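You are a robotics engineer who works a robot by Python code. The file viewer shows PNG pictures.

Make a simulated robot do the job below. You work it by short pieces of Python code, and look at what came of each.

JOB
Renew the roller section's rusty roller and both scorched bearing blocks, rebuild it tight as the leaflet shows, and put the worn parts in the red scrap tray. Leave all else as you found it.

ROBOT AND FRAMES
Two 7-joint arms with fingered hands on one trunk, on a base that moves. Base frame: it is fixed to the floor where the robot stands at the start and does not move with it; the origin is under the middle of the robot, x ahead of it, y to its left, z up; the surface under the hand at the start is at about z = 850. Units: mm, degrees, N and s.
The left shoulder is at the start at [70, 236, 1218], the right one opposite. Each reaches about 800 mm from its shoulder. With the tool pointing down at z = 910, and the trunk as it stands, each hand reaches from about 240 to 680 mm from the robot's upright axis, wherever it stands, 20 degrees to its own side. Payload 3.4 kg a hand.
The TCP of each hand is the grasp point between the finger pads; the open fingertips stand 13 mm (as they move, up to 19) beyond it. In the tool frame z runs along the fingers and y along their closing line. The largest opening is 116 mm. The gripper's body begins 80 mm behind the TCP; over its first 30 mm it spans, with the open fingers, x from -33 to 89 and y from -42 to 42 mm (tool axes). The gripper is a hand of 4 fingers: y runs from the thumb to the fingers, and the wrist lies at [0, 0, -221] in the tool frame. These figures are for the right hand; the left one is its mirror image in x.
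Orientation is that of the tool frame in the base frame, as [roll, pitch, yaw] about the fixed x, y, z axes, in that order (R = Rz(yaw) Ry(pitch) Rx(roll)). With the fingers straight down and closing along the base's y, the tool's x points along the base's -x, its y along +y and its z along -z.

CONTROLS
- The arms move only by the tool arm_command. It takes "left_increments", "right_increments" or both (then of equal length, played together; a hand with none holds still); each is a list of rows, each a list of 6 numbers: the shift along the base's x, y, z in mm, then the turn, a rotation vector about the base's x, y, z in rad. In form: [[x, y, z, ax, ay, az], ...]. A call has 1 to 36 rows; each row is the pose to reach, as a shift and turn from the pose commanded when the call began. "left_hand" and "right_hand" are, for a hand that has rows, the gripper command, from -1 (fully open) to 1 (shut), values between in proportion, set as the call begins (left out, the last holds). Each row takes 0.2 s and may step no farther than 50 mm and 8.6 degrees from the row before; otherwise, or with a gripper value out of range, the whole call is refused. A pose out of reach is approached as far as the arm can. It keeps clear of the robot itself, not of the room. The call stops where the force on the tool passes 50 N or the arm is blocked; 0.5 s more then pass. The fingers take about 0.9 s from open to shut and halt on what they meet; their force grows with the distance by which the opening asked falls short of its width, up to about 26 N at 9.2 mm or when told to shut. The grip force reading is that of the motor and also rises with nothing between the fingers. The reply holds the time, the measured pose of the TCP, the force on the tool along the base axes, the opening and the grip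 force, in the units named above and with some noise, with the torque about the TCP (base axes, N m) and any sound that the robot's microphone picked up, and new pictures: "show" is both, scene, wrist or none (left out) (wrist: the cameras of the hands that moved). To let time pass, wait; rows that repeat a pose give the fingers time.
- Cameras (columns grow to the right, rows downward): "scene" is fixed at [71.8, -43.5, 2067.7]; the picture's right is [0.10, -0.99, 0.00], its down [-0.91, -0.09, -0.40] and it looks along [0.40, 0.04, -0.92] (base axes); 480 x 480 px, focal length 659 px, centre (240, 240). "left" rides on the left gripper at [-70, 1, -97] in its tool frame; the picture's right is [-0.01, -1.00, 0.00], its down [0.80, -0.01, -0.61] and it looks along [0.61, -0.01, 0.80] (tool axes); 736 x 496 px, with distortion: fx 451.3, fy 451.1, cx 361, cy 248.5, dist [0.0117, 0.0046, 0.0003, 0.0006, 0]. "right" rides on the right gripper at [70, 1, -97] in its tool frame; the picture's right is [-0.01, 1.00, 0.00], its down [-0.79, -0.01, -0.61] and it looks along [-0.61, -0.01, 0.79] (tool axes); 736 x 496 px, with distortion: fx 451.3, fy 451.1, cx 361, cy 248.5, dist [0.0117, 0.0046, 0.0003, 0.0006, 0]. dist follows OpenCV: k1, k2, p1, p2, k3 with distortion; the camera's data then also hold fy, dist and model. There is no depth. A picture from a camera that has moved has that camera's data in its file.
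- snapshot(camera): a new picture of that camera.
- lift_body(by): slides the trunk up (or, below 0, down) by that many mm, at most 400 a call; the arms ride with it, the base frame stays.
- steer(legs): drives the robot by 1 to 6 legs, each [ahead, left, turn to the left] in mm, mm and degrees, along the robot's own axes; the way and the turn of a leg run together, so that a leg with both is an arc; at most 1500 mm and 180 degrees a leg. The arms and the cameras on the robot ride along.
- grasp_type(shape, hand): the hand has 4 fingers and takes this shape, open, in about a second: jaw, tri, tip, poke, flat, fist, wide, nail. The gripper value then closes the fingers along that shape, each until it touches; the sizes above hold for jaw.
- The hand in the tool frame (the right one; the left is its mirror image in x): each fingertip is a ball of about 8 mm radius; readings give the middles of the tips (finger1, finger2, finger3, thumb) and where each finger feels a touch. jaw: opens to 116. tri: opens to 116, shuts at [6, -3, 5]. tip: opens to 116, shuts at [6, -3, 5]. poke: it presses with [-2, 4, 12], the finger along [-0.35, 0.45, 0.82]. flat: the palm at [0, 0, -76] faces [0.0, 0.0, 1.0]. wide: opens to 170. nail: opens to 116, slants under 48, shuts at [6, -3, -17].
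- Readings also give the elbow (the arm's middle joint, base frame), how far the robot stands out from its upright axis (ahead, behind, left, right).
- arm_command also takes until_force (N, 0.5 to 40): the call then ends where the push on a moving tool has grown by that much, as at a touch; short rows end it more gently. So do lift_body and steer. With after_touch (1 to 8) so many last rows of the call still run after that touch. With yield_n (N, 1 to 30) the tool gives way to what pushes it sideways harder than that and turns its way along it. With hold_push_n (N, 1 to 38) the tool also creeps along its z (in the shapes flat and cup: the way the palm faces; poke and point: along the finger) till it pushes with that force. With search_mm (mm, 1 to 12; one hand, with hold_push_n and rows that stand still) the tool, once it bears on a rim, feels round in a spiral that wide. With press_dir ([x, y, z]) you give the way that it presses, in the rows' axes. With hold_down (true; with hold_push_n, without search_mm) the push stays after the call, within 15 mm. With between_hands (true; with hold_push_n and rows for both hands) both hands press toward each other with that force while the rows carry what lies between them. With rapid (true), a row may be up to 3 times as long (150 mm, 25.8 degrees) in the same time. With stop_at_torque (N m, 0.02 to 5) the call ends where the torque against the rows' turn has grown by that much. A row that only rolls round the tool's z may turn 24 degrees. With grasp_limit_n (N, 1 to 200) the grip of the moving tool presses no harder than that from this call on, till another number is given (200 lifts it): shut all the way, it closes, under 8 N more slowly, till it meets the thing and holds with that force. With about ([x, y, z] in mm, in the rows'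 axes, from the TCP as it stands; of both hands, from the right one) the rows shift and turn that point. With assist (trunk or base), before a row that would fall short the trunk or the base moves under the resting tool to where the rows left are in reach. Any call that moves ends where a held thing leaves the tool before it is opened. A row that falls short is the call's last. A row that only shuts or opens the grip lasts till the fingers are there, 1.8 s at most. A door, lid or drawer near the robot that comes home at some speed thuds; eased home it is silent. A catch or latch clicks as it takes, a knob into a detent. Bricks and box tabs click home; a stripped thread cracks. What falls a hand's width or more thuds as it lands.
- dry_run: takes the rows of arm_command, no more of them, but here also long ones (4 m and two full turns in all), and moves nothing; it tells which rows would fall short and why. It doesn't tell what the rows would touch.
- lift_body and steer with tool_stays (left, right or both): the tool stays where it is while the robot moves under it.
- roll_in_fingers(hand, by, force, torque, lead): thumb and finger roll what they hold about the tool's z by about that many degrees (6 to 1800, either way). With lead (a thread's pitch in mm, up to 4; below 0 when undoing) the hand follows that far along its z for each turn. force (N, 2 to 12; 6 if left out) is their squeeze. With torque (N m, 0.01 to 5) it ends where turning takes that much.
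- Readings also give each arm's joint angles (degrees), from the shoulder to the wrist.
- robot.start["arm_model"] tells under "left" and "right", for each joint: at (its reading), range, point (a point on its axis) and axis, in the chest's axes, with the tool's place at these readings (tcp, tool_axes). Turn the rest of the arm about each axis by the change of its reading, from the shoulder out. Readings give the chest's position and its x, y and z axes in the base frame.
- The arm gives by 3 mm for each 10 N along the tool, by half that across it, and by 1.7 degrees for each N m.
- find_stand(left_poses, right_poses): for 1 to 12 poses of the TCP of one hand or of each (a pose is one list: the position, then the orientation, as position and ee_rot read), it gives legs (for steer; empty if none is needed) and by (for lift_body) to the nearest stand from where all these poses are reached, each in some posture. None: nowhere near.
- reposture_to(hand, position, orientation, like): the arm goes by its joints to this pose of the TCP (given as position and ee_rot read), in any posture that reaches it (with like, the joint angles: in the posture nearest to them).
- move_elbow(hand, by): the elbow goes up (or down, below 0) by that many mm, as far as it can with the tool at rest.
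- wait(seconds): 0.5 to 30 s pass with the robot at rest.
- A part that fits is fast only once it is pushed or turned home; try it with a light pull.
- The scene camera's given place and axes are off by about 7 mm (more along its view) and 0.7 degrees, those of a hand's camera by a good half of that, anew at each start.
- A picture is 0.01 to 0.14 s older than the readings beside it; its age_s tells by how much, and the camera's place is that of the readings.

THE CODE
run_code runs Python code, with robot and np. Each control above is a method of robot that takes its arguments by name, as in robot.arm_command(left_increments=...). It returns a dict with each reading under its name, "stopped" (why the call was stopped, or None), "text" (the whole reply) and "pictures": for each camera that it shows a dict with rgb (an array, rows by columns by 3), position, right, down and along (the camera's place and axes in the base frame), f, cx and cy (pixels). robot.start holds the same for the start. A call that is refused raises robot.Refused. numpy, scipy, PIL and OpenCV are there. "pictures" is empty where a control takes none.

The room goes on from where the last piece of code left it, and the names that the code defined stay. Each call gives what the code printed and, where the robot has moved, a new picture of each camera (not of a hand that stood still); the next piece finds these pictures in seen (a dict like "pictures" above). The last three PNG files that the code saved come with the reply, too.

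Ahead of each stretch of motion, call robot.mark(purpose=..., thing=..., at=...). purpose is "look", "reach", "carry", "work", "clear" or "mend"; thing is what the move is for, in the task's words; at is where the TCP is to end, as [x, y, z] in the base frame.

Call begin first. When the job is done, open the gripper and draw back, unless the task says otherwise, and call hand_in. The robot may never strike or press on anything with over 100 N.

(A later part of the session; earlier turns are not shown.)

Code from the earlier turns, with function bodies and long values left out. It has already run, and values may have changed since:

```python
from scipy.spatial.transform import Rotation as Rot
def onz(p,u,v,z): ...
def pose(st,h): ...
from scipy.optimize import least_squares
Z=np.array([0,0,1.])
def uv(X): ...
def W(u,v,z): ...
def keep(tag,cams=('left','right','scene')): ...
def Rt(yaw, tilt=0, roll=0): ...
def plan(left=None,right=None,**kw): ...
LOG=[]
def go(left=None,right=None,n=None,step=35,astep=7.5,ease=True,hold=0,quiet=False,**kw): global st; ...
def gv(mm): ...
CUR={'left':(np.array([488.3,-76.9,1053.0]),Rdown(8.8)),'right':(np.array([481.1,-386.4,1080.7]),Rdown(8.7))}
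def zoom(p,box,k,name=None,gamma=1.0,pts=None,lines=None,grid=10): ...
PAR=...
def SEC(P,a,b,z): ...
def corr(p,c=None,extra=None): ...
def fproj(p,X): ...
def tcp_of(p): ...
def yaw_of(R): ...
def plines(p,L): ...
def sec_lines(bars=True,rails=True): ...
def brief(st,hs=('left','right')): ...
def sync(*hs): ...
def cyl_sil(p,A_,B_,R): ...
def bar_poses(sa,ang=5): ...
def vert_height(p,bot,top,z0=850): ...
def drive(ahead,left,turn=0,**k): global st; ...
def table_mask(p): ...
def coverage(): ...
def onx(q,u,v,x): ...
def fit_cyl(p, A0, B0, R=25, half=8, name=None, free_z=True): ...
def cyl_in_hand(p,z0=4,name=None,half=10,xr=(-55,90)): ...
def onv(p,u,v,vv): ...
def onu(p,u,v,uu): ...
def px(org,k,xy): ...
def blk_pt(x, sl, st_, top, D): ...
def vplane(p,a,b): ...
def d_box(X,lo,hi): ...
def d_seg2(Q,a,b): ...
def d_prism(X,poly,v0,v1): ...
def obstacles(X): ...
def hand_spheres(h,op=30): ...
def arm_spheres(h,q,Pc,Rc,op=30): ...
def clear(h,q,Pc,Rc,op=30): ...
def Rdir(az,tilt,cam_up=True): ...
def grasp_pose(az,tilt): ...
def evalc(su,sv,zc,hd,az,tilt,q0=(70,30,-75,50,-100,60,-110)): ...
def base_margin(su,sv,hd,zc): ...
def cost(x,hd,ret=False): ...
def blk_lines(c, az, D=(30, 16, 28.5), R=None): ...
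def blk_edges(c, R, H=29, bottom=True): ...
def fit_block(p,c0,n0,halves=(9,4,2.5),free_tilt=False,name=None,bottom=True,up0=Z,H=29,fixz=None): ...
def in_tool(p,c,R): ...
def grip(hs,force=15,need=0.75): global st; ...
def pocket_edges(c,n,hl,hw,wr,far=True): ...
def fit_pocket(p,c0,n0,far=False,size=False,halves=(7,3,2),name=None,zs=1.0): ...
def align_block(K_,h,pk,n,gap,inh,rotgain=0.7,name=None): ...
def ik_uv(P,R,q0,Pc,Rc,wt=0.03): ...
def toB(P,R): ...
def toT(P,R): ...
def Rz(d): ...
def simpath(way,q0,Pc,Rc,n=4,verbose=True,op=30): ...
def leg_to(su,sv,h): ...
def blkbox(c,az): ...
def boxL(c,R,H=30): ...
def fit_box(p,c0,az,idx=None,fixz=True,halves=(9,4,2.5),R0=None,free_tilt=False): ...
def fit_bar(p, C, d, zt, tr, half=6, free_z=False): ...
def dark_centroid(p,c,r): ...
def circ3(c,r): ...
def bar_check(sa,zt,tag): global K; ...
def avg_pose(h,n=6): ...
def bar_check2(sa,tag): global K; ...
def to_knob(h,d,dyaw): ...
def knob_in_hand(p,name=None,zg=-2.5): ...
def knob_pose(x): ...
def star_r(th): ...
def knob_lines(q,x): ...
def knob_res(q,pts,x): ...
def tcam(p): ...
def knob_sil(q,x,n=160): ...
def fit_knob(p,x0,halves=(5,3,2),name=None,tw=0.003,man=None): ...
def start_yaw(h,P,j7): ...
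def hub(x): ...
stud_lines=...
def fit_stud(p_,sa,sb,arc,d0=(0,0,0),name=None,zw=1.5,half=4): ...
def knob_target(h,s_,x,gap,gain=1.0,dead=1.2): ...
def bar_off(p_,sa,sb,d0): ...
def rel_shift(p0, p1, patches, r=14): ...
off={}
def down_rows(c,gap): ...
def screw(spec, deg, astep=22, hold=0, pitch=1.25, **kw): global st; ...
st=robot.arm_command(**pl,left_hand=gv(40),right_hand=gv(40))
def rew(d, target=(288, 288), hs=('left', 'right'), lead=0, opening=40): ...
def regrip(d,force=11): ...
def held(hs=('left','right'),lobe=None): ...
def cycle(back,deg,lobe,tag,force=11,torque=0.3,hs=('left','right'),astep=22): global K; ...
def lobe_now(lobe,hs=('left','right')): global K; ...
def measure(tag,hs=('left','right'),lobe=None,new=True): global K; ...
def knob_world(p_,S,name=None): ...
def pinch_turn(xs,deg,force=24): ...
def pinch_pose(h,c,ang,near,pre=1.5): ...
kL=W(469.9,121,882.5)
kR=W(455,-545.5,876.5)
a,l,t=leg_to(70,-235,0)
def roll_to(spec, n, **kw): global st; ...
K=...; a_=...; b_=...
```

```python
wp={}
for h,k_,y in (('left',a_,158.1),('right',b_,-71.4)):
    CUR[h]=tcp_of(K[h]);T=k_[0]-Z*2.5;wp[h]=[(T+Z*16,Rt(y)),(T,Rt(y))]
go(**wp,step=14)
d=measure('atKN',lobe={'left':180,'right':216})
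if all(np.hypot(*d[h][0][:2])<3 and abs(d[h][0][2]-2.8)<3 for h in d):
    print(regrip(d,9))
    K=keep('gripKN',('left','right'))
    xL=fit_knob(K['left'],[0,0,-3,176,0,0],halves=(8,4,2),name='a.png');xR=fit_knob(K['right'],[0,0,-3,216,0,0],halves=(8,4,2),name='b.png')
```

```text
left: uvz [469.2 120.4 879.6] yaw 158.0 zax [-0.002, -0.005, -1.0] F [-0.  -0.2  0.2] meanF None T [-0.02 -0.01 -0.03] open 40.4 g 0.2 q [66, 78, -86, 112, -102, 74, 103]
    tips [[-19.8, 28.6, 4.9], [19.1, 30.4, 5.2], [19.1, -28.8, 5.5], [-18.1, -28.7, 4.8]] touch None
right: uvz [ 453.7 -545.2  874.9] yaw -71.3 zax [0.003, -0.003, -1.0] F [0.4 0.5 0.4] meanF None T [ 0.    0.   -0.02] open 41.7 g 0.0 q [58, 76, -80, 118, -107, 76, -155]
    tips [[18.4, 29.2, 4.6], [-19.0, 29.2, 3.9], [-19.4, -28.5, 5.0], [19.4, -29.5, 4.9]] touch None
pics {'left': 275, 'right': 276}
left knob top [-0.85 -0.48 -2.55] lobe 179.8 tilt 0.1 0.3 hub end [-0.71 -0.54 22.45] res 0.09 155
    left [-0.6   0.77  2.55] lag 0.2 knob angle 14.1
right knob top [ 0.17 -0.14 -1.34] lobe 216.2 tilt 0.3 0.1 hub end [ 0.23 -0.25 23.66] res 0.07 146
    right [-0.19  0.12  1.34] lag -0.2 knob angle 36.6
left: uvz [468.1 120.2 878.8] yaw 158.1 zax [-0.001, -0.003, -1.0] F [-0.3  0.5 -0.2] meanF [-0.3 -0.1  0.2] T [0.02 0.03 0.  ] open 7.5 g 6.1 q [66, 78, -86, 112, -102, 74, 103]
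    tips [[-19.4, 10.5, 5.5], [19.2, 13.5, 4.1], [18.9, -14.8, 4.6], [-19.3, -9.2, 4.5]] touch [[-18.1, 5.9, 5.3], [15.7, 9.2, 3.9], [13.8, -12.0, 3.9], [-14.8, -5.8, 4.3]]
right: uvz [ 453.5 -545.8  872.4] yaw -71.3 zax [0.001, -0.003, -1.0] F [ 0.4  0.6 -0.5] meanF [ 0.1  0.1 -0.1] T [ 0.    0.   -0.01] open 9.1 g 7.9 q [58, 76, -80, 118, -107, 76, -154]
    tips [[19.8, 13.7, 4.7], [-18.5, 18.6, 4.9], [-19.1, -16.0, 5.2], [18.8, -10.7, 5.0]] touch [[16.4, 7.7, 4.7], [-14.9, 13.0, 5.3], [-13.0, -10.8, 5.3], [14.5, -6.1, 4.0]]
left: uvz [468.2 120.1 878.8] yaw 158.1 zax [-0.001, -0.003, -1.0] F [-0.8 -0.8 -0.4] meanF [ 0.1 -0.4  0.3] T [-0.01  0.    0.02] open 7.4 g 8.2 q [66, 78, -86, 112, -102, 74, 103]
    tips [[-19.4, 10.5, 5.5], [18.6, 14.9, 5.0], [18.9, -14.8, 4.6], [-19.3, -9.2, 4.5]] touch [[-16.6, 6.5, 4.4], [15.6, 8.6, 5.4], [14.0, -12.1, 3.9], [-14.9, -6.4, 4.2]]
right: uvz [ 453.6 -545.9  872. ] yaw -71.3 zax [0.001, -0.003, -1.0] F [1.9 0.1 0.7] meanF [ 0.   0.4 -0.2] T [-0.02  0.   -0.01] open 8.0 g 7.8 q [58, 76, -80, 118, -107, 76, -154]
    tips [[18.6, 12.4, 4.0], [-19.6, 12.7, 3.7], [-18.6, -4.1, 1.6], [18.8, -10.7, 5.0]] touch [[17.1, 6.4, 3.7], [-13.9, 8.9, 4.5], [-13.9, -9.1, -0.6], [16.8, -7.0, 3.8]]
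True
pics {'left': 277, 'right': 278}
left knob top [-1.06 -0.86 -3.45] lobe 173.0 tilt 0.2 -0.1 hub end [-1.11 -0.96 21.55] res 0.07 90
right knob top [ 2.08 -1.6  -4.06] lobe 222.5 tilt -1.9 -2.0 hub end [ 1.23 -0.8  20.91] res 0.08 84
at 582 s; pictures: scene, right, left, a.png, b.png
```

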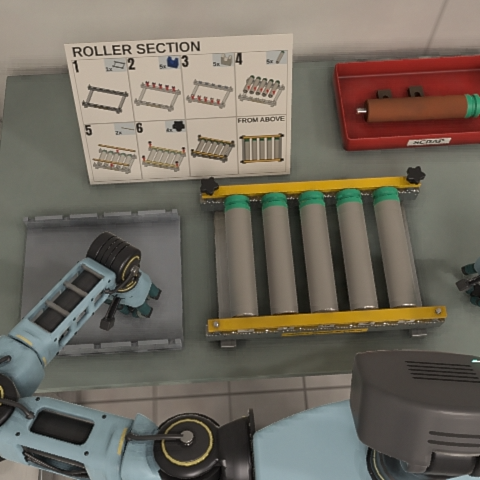

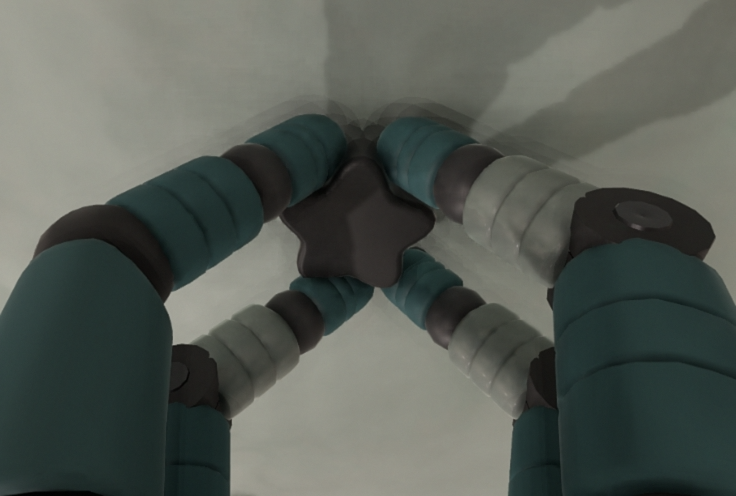

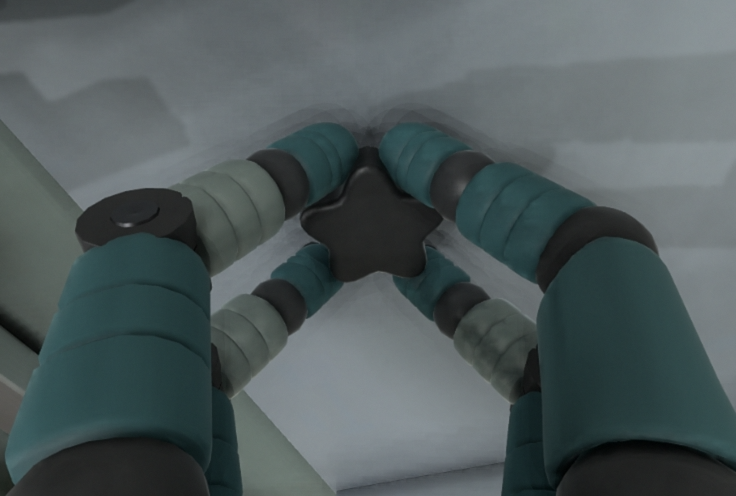

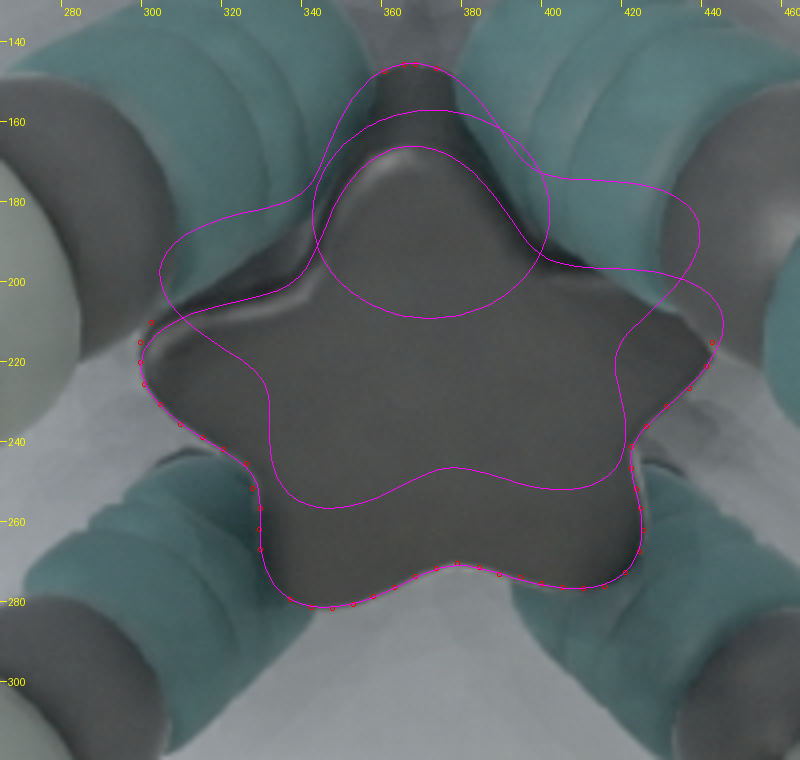

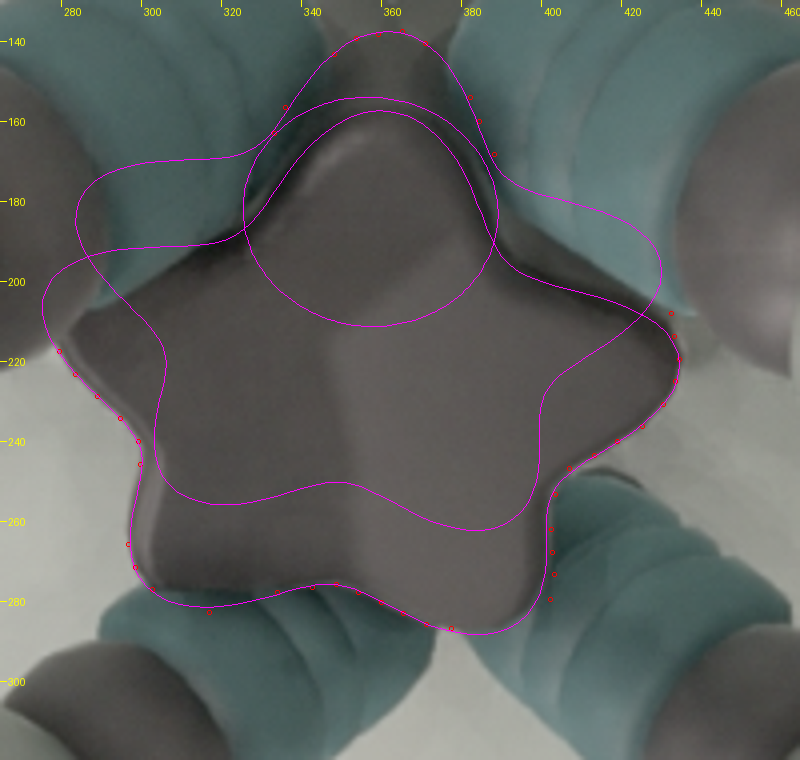

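```python
SL=SEC(PAR,-135,200,947);SR=SEC(PAR,-135,-200,947)
yl,ql=start_yaw('left',SL+Z*20,158);yr,qr=start_yaw('right',SR+Z*20,-158);print(yl,ql,yr,qr)
hl=SL+Z*36-Rt(yl)@hub(xL);hr=SR+Z*36-Rt(yr)@hub(xR)
PL0,RL0=CUR['left'];PR0,RR0=CUR['right']
wl=[(PL0+Z*25,RL0),(PL0+W(-12,-30,112),Rt(165)),(hl+W(6,14,6),Rt(yl)),(hl,Rt(yl))]
wr=[(PR0+Z*25,RR0),(PR0+W(-8,18,118),Rt(yr-18)),(hr+W(6,-12,6),Rt(yr-2)),(hr,Rt(yr))]
t=robot.dry_run(**plan(left=wl,right=wr,step=28))['text'];print(t)
if t.startswith('every row'):
    robot.mark(purpose='carry',thing='the two near star knobs',at=[float(a) for a in hr-Z*40])
    go(left=wl,right=wr,step=28)
    K=keep('overKN',('left','right','scene'));KH=K
    xL=fit_knob(K['left'],xL);xR=fit_knob(K['right'],xR)
    for h,S,nm in (('left',SL,'a.png'),('right',SR,'b.png')):
        p=corr(K[h]);q=fproj(p,S)[0].astype(int);zoom(p,(q[0]-70,q[1]-80,q[0]+70,q[1]+40),7,nm,gamma=.7,grid=10,lines=stud_lines(p,S))
```

```text
178.33442558115559 [ 73.  67. -81. 137. -99.  90. 158.] -42.01976811326277 [  68.   66.  -76.  137. -100.   92. -158.]
every row is in reach
left fingertips at the last pose, as now bent (base frame): [[384.0, 12.0, 999.0], [422.0, 13.0, 999.0], [419.0, 42.0, 1000.0], [382.0, 32.0, 999.0]]
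right fingertips at the last pose, as now bent (base frame): [[452.0, -350.0, 1000.0], [484.0, -370.0, 1000.0], [474.0, -384.0, 1003.0], [439.0, -369.0, 999.0]]
left: uvz [ 401.2  -34.4 1005. ] yaw 178.7 zax [-0.002, 0.004, -1.0] F [-0.1  0.4  0.5] meanF None T [-0.   -0.01  0.01] open 6.9 g 9.7 q [77, 66, -77, 138, -93, 94, 159]
    tips [[-19.4, 10.5, 5.5], [18.3, 13.8, 3.4], [18.6, -13.5, 3.4], [-19.3, -9.2, 4.5]] touch [[-15.9, 6.6, 5.1], [15.9, 8.6, 4.3], [13.8, -11.5, 4.1], [-16.6, -5.3, 4.5]]
right: uvz [ 400.9 -433.1 1004.6] yaw -42.0 zax [0.002, 0.0, -1.0] F [ 1.3 -0.4  0. ] meanF None T [ 0.03 -0.02 -0.02] open 8.7 g 9.4 q [69, 66, -69, 138, -95, 97, -158]
    tips [[19.3, 11.7, 4.3], [-19.0, 11.9, 2.9], [-18.8, -2.1, 0.2], [19.1, -9.7, 4.0]] touch [[16.7, 6.0, 4.1], [-13.7, 8.1, 4.1], [-14.4, -2.1, -2.8], [17.1, -6.7, 4.3]]
pics {'left': 279, 'right': 280, 'scene': 281}
left knob top [-2.14 -0.93 -4.63] lobe 172.8 tilt -0.1 0.1 hub end [-2.09 -0.89 20.37] res 0.08 87
right knob top [ 2.   -1.94 -4.17] lobe 223.3 tilt -2.4 -1.3 hub end [ 1.43 -0.9  20.8 ] res 0.09 81
at 585 s; pictures: scene, right, left, a.png, b.png
```

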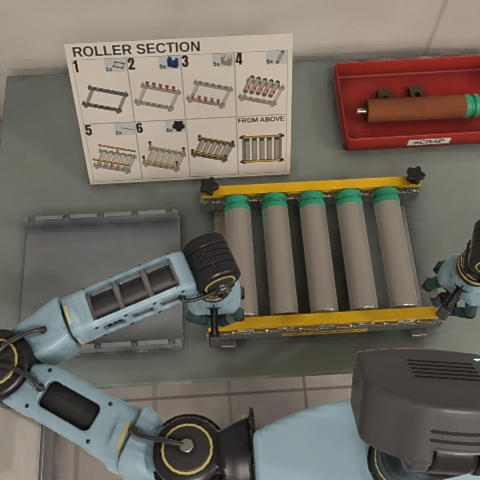

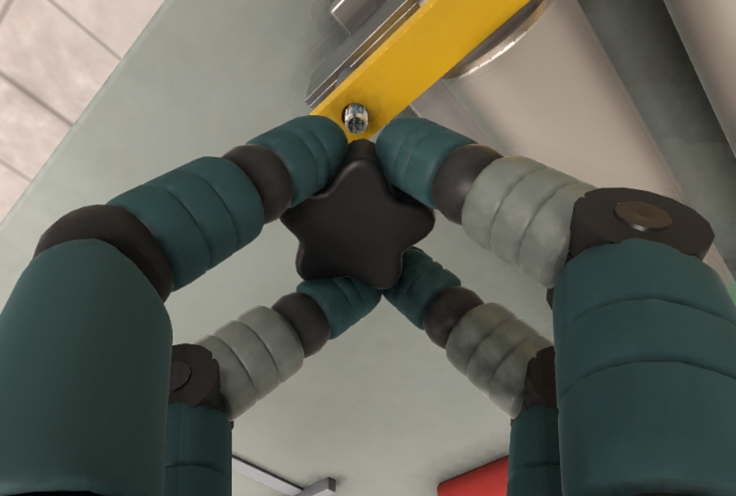

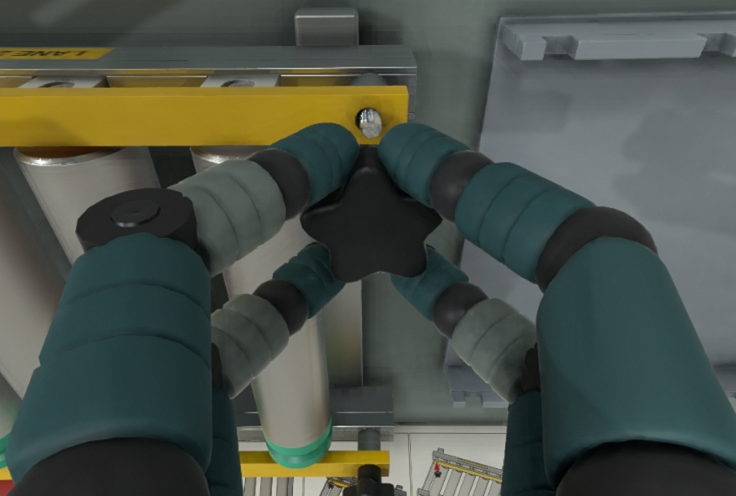

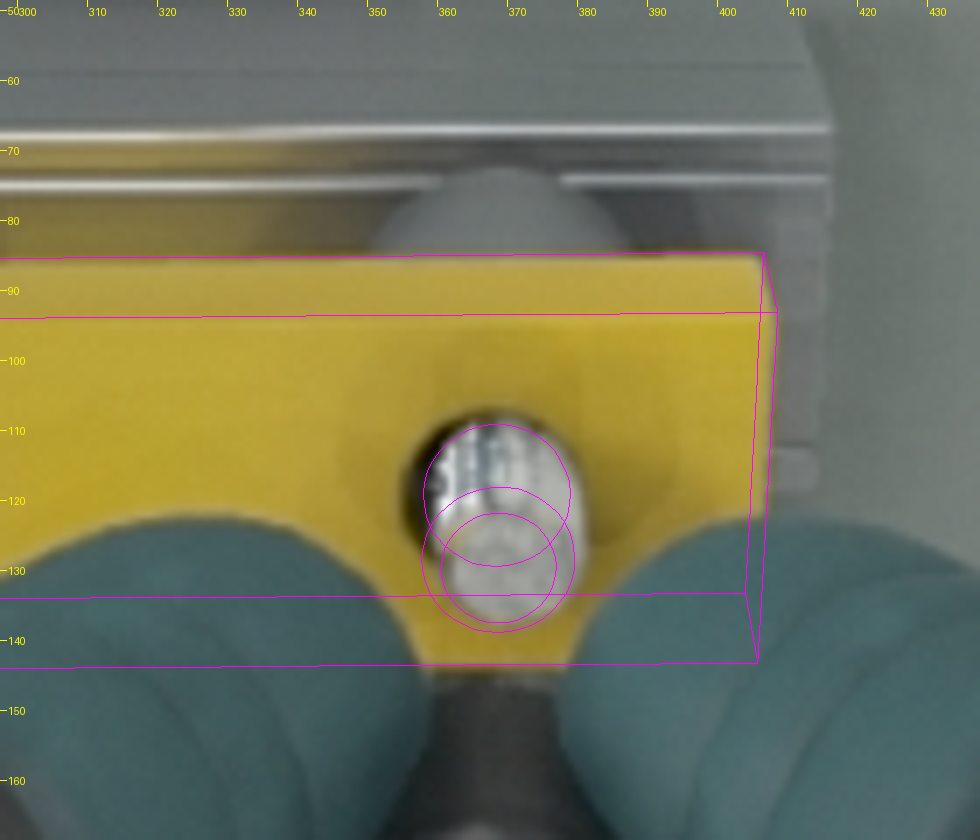

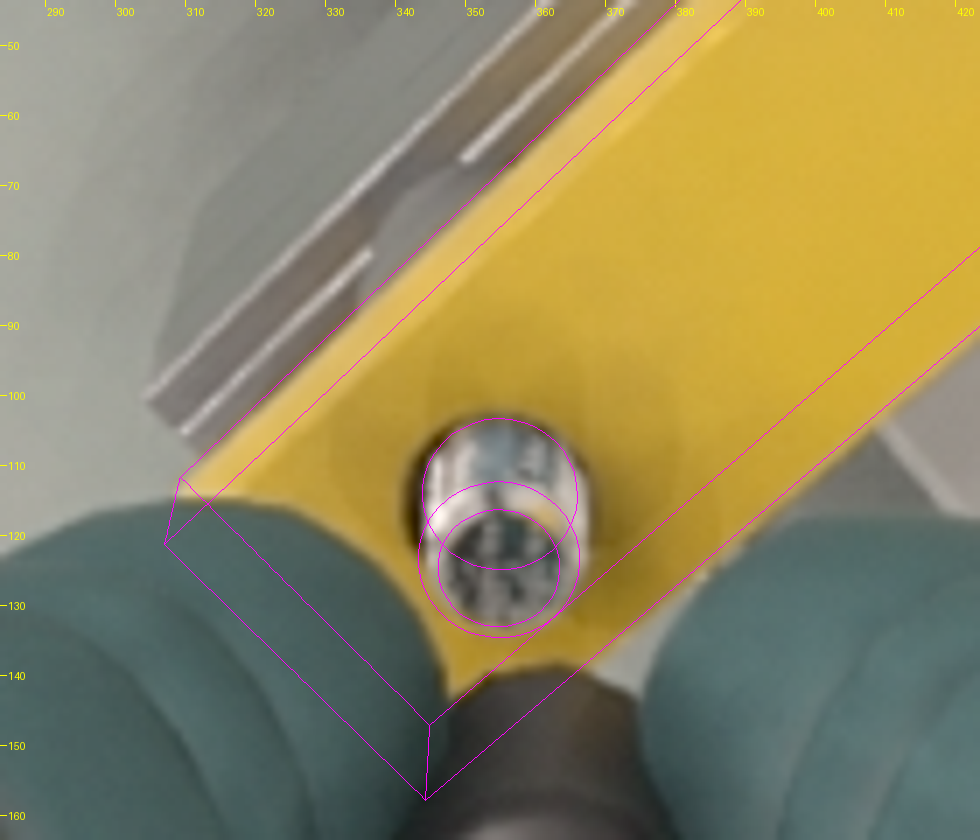

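```python
sl=onz(corr(K['left']),370.2,129.5,947);sr=onz(corr(K['right']),355.6,125,947);print(uv(sl-SL),uv(sr-SR))
tl_=knob_target('left',sl,xL,2.5);tr_=knob_target('right',sr,xR,2.5,0.85)
go(left=[tl_],right=[tr_],n=4)
K=keep('atStudN',('left','right'))
xL=fit_knob(K['left'],xL);xR=fit_knob(K['right'],xR)
PATL=[(405,95,935),(300,88,930),(412,62,905),(355,43,872),(300,43,872),(200,92,932),(200,138,937)]
PATR=[(310,100,908),(345,85,925),(400,40,930),(420,90,937),(338,22,872),(452,68,937)]
def stud_off():
    shl=rel_shift(KH['left'],K['left'],PATL,r=9);shr=rel_shift(KH['right'],K['right'],PATR,r=9)
    for h,s_,x in (('left',sl+shl,xL),('right',sr+shr,xR)):
        P,R=tcp_of(K[h]);off[h]=uv(P+R@hub(x)-s_);print(h,'hub end - stud top',off[h].round(2),'lean',np.degrees(uv(R@knob_pose(x)[1][:,2])[:2]).round(1))
    return shl,shr
shl,shr=stud_off()
for h,S,sh,nm in (('left',sl,shl,'a.png'),('right',sr,shr,'b.png')):
    p=corr(K[h]);q=fproj(p,S)[0].astype(int);L=[(a+sh,b+sh) for a,b in sec_lines(rails=True)]
    zoom(p,(q[0]-110,q[1]-150,q[0]+110,q[1]+10),5,nm,gamma=.7,grid=20,lines=plines(p,L))
```

```text
[-0.11  0.51  0.  ] [0.22 0.16 0.  ]
left knob leans 0.2
right knob leans 2.9
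left: uvz [400.8 -35.5 969.6] yaw 178.6 zax [-0.002, 0.002, -1.0] F [-0.6 -0.  -1. ] meanF None T [0.02 0.04 0.01] open 6.8 g 9.4 q [72, 66, -81, 137, -100, 90, 159]
    tips [[-19.4, 10.5, 5.5], [19.3, 13.4, 5.4], [18.6, -13.5, 3.4], [-19.3, -9.2, 4.5]] touch [[-17.1, 5.9, 4.2], [15.3, 9.6, 4.8], [13.8, -11.6, 4.5], [-16.2, -5.6, 4.1]]
right: uvz [ 401.3 -433.4  969.8] yaw -42.1 zax [-0.041, -0.014, -0.999] F [0.6 1.6 0. ] meanF None T [ 0.05  0.03 -0.03] open 8.8 g 9.0 q [65, 64, -73, 135, -100, 95, -158]
    tips [[18.4, 10.5, 3.7], [-19.0, 11.9, 2.9], [-19.7, -3.3, 0.5], [19.1, -9.7, 4.0]] touch [[17.2, 5.7, 4.2], [-13.9, 8.6, 4.4], [-15.3, -4.0, -2.6], [17.1, -7.2, 4.0]]
pics {'left': 282, 'right': 283}
left knob top [-1.12 -0.94 -3.55] lobe 172.4 tilt 0.6 -0.4 hub end [-1.29 -1.18 21.45] res 0.09 86
right knob top [ 2.5  -2.26 -4.88] lobe 223.2 tilt -3.9 -0.6 hub end [ 2.26 -0.58 20.06] res 0.10 88
left world shift [-1.73 -0.64 -2.34] rms 0.67
right world shift [ 0.57  0.22 -1.97] rms 0.76
left hub end - stud top [0.78 0.04 3.79] lean [-0.5  0.5]
right hub end - stud top [-0.86  0.74  5.2 ] lean [0.8 1.7]
at 586 s; pictures: scene, right, left, a.png, b.png
```

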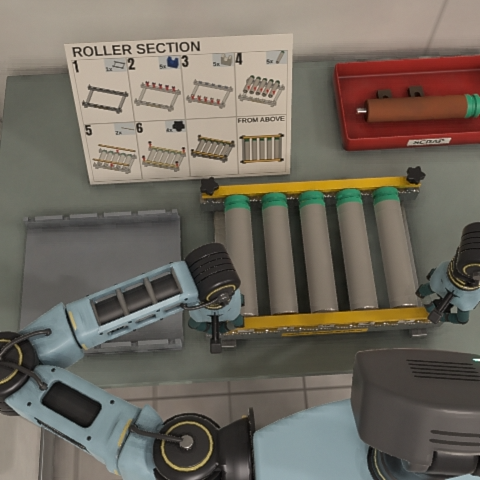

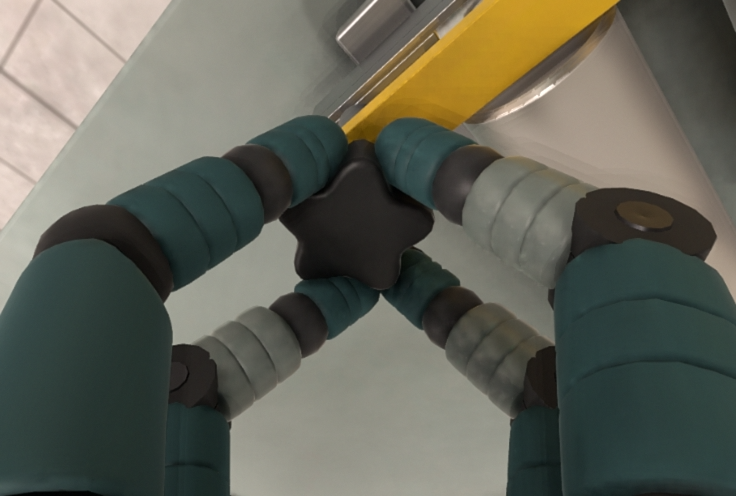

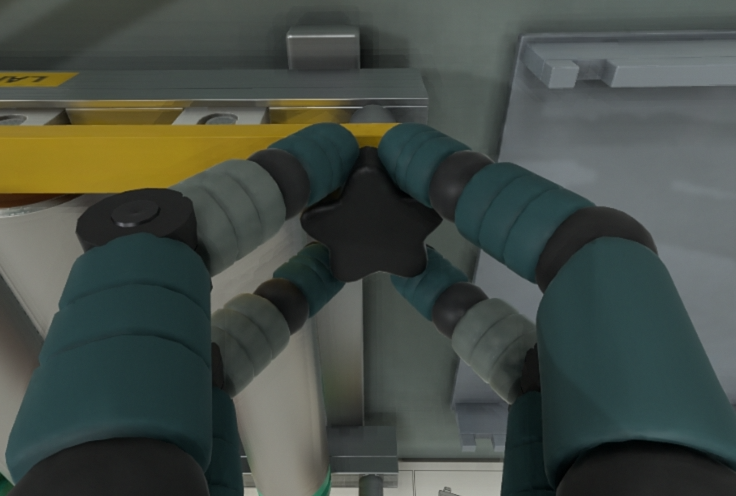

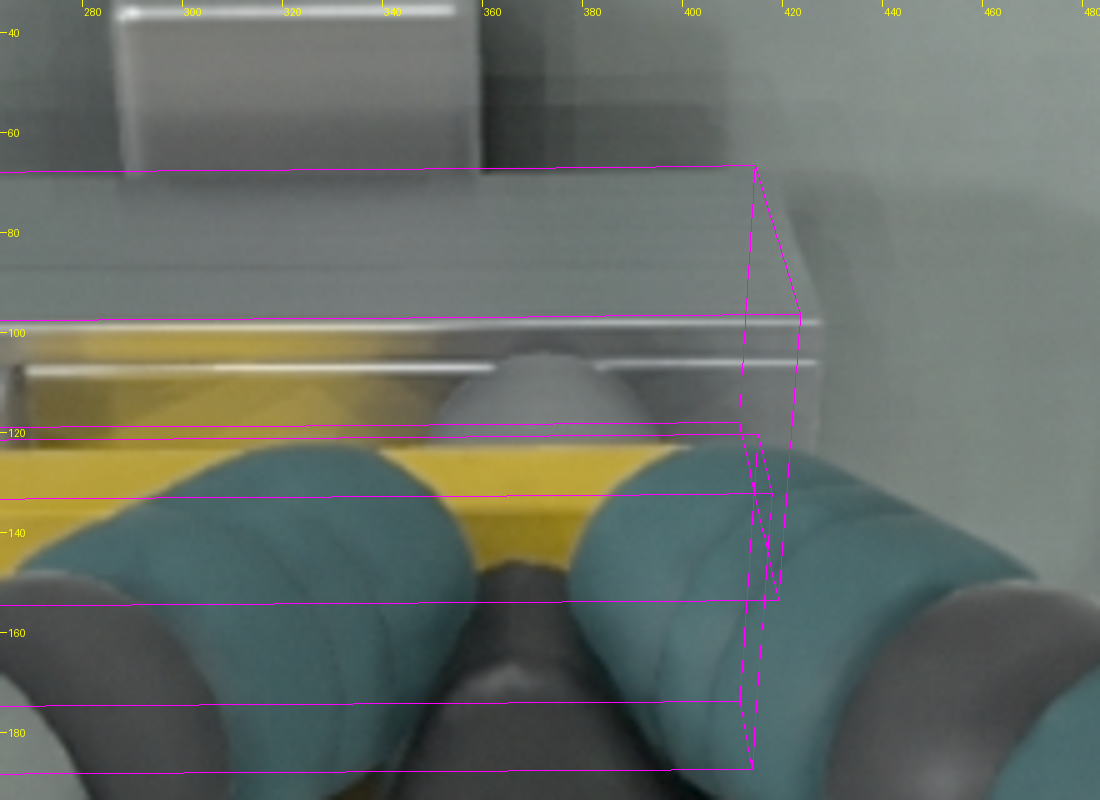

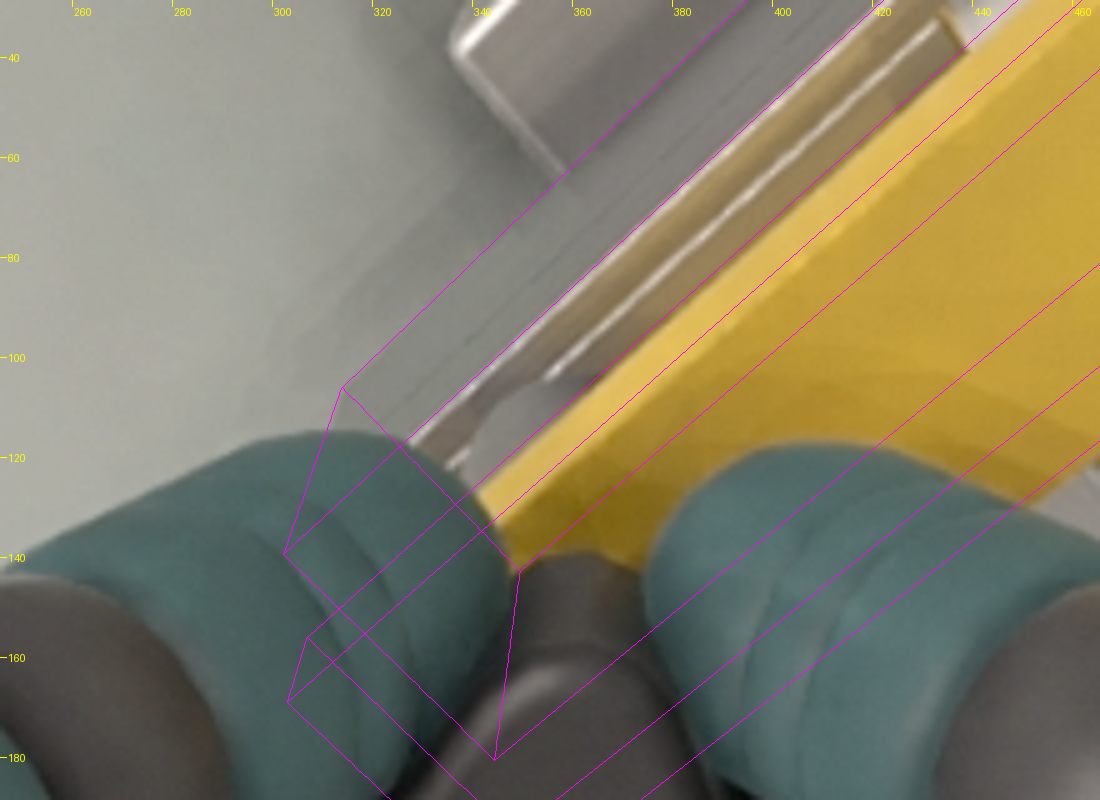

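```python
def pt_shift(p0,p1,pairs,zw=1.0):
    a,b=corr(p0),corr(p1);X=np.array([onz(a,*q0,z) for q0,q1,z in pairs]);Q=np.array([q1 for q0,q1,z in pairs])
    o=least_squares(lambda s_:np.r_[(fproj(b,X+W(*s_))-Q).ravel(),s_[2]*zw*0.5],np.zeros(3));print(p0['cam'],'shift',o.x.round(2),'res',o.fun.round(1));return W(*o.x)
shl=pt_shift(KH['left'],K['left'],[((416.3,67),(427.6,98),908.9),((369.5,72.3),(372.5,104),908.9),((360.3,74.5),(362.5,107),908.9),((377.7,74.2),(382.5,106.5),908.9),((367,93.8),(369.3,135.7),937.3)])
shr=pt_shift(KH['right'],K['right'],[((349.5,66.3),(354.6,104.5),908.9),((336.3,79.8),(339,119),908.9)],zw=3)
for h,s_,x in (('left',sl+shl,xL),('right',sr+shr,xR)):
    P,R=tcp_of(K[h]);off[h]=uv(P+R@hub(x)-s_);print(h,'hub end - stud top',off[h].round(2))
```

```text
left shift [-2.28 -0.32  0.59] res [-0.1  0.4  0.1  0.3 -0.7 -0.2 -0.3 -0.   0.8 -0.4  0.3]
right shift [ 0.26  0.19 -0.  ] res [-0.1 -0.2  0.1  0.2 -0. ]
left hub end - stud top [ 1.32 -0.28  0.87]
right hub end - stud top [-0.55  0.78  3.24]
at 586 s; pictures: none, as the robot has not moved
```

```python
st=robot.arm_command(left_increments=down_rows((-1.0,0.2),2.4),right_increments=down_rows((0.6,-0.7),3.2),until_force=3);LOG.append(st);brief(st);sync('left','right')
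K=keep('onStudN',('left','right'))
xL=fit_knob(K['left'],xL);xR=fit_knob(K['right'],xR)
for h,x in (('left',xL),('right',xR)):
    P,R=tcp_of(K[h]);print(h,'top',uv(P+R@x[:3]).round(1),'lean',np.degrees(uv(R@knob_pose(x)[1][:,2])[:2]).round(1),'angle %.1f'%(yaw_of(R)+180-x[3]))
```

```text
STOPPED: stopped in row 7 (left hand): the force on the tool changed by as much as was asked; the commanded pose now lies on the row's line, as far along as the tool got
left: uvz [400.9 -34.  962.7] yaw 178.6 zax [-0.002, 0.002, -1.0] F [ 2.6 -1.1 -1.9] meanF None T [-0.02 -0.02  0.01] open 7.0 g 8.9 q [72, 66, -81, 137, -101, 90, 159]
    tips [[-18.5, 11.6, 4.3], [18.9, 13.3, 3.4], [18.6, -13.5, 3.4], [-19.3, -9.2, 4.5]] touch [[-16.7, 5.9, 3.2], [15.8, 7.9, 3.5], [14.4, -11.9, 3.9], [-15.8, -6.1, 3.8]]
right: uvz [ 401.  -433.5  963.2] yaw -42.1 zax [-0.036, -0.014, -0.999] F [-0.9  1.4 -2.7] meanF None T [-0.03 -0.12  0.01] open 8.9 g 8.5 q [64, 64, -73, 135, -101, 95, -159]
    tips [[18.4, 10.5, 3.7], [-19.5, 12.1, 4.4], [-18.9, -2.0, 0.0], [19.1, -9.7, 4.0]] touch [[17.2, 6.9, 3.2], [-14.6, 8.0, 4.1], [-14.9, -3.2, -2.7], [15.8, -6.2, 3.0]]
   stopped in row 7 (left hand) : the force on the tool changed by as much as was asked; the commanded pose now lies on the row's line, as far along as the tool got
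pics {'left': 284, 'right': 285}
left knob top [-1.12 -1.15 -3.59] lobe 172.1 tilt 0.1 -0.4 hub end [-1.28 -1.19 21.41] res 0.08 86
right knob top [ 2.06 -2.22 -4.16] lobe 223.6 tilt -4.3 -1.2 hub end [ 1.55 -0.35 20.76] res 0.09 85
left top [398.8 -32.6 967.1] lean [-0.4  0. ] angle 186.3
right top [ 399.8 -434.5  969.2] lean [1.6 1.6] angle -85.7
at 588 s; pictures: scene, right, left
```

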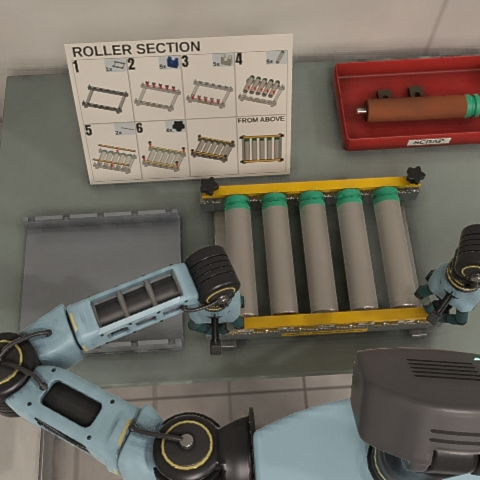

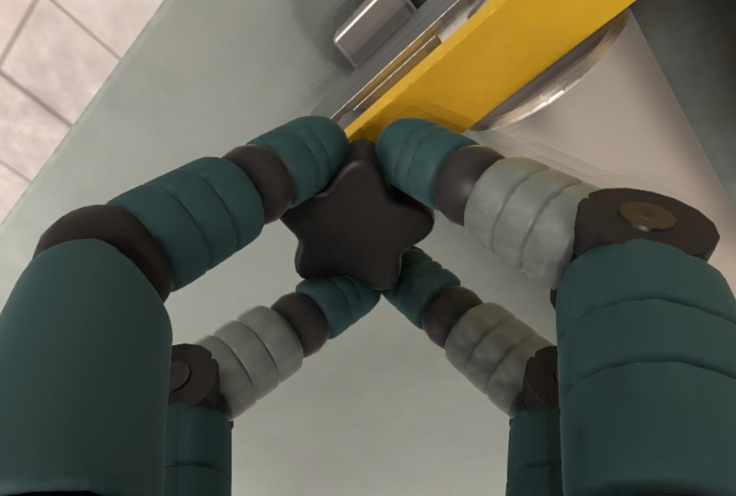

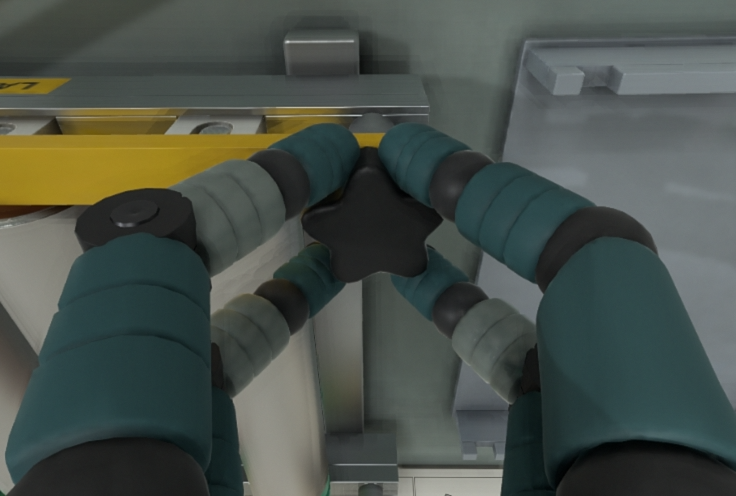

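```python
robot.mark(purpose='work',thing='screw down the two near star knobs',at=[float(a) for a in SR+Z*13])
screw({'left':((-1.2,-1.15,0),(0.5,-0.2,-0.6)),'right':((1.9,-1.7,3),(-0.2,0.3,-1.0))},305,astep=8.5,stop_at_torque=0.25)
if not st.get('stopped'):
    K=keep('strokeN1',('left','right'))
    xL=fit_knob(K['left'],xL);xR=fit_knob(K['right'],xR)
    PL,RL=tcp_of(K['left']);PR,RR=tcp_of(K['right'])
    cl=PL+RL@xL[:3];cr=PR+RR@xR[:3];CUR['left']=(PL,RL);CUR['right']=(PR,RR)
    yl=yaw_of(RL);yr=yaw_of(RR);print(uv(cl),uv(cr))
    pl=plan(left=[(cl-Z*3.0,Rt(yl))],right=[(cr-Z*3.3,Rt(yr))],n=2)
    for k in pl: pl[k]=[[0.]*6]*2+pl[k]
    st=robot.arm_command(**pl,left_hand=gv(40),right_hand=gv(40));LOG.append(st)
    CUR['left']=(cl-Z*3.0,Rt(yl));CUR['right']=(cr-Z*3.3,Rt(yr));brief(st)
    d=measure('openN1',lobe={'left':xL[3],'right':xR[3]})
```

```text
left: uvz [400.  -33.7 961.4] yaw -126.8 zax [0.007, 0.003, -1.0] F [ 2.1  1.2 -3.2] meanF None T [ 0.04 -0.01  0.08] open 6.6 g 9.2 q [78, 67, -89, 137, -101, 87, -146]
    tips [[-18.5, 11.6, 4.3], [19.8, 13.3, 3.9], [18.6, -13.5, 3.4], [-19.6, -8.4, 4.7]] touch [[-17.3, 6.5, 4.0], [16.5, 8.9, 3.4], [13.2, -11.7, 4.3], [-14.5, -4.6, 3.9]]
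right: uvz [ 399.9 -431.   961.2] yaw 13.1 zax [-0.01, -0.035, -0.999] F [-0.8 -0.2  1.6] meanF None T [-0.01 -0.01  0.08] open 9.5 g 8.8 q [50, 60, -60, 136, -108, 101, 146]
    tips [[18.4, 10.5, 3.7], [-19.3, 12.1, 3.1], [-18.9, -2.0, 0.0], [19.1, -9.7, 4.0]] touch [[17.9, 6.2, 4.5], [-13.8, 8.2, 4.0], [-13.9, -4.0, -3.5], [15.9, -7.5, 2.5]]
pics {'left': 286, 'right': 287}
left knob top [-1.02 -0.84 -3.62] lobe 171.0 tilt -0.4 -0.2 hub end [-1.1  -0.67 21.38] res 0.06 89
right knob top [ 2.15 -2.05 -4.57] lobe 223.3 tilt -3.1 -0.7 hub end [ 1.84 -0.68 20.39] res 0.10 90
[399.52 -32.38 966.28] [ 399.86 -434.22  966.64]
left: uvz [398.5 -34.1 963. ] yaw -126.6 zax [-0.005, 0.002, -1.0] F [-0.7  0.  -0.4] meanF None T [0.   0.   0.02] open 40.1 g 0.0 q [78, 67, -89, 137, -100, 87, -146]
    tips [[-19.3, 28.2, 4.4], [19.6, 28.5, 4.9], [19.3, -28.3, 4.1], [-19.0, -27.6, 4.0]] touch None
right: uvz [ 398.5 -433.4  962.7] yaw 13.1 zax [-0.001, -0.004, -1.0] F [-0.6  0.5 -0.1] meanF None T [-0.01  0.02 -0.01] open 40.9 g 0.1 q [49, 63, -59, 137, -107, 98, 145]
    tips [[19.1, 26.8, 4.6], [-18.3, 29.1, 5.1], [-19.3, -28.2, 5.4], [19.6, -29.0, 4.3]] touch None
pics {'left': 288, 'right': 289}
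left knob top [ 0.44  0.42 -2.52] lobe 171.1 tilt -0.2 0.3 hub end [ 0.58  0.52 22.48] res 0.07 151
    left [0.62 0.1  2.52] lag 8.9 knob angle 26.3
right knob top [-0.94  0.71 -2.86] lobe 225.6 tilt -0.4 0.0 hub end [-0.93  0.88 22.14] res 0.10 153
    right [0.75 0.91 2.85] lag -9.6 knob angle 39.7
at 599 s; pictures: scene, right, left
```

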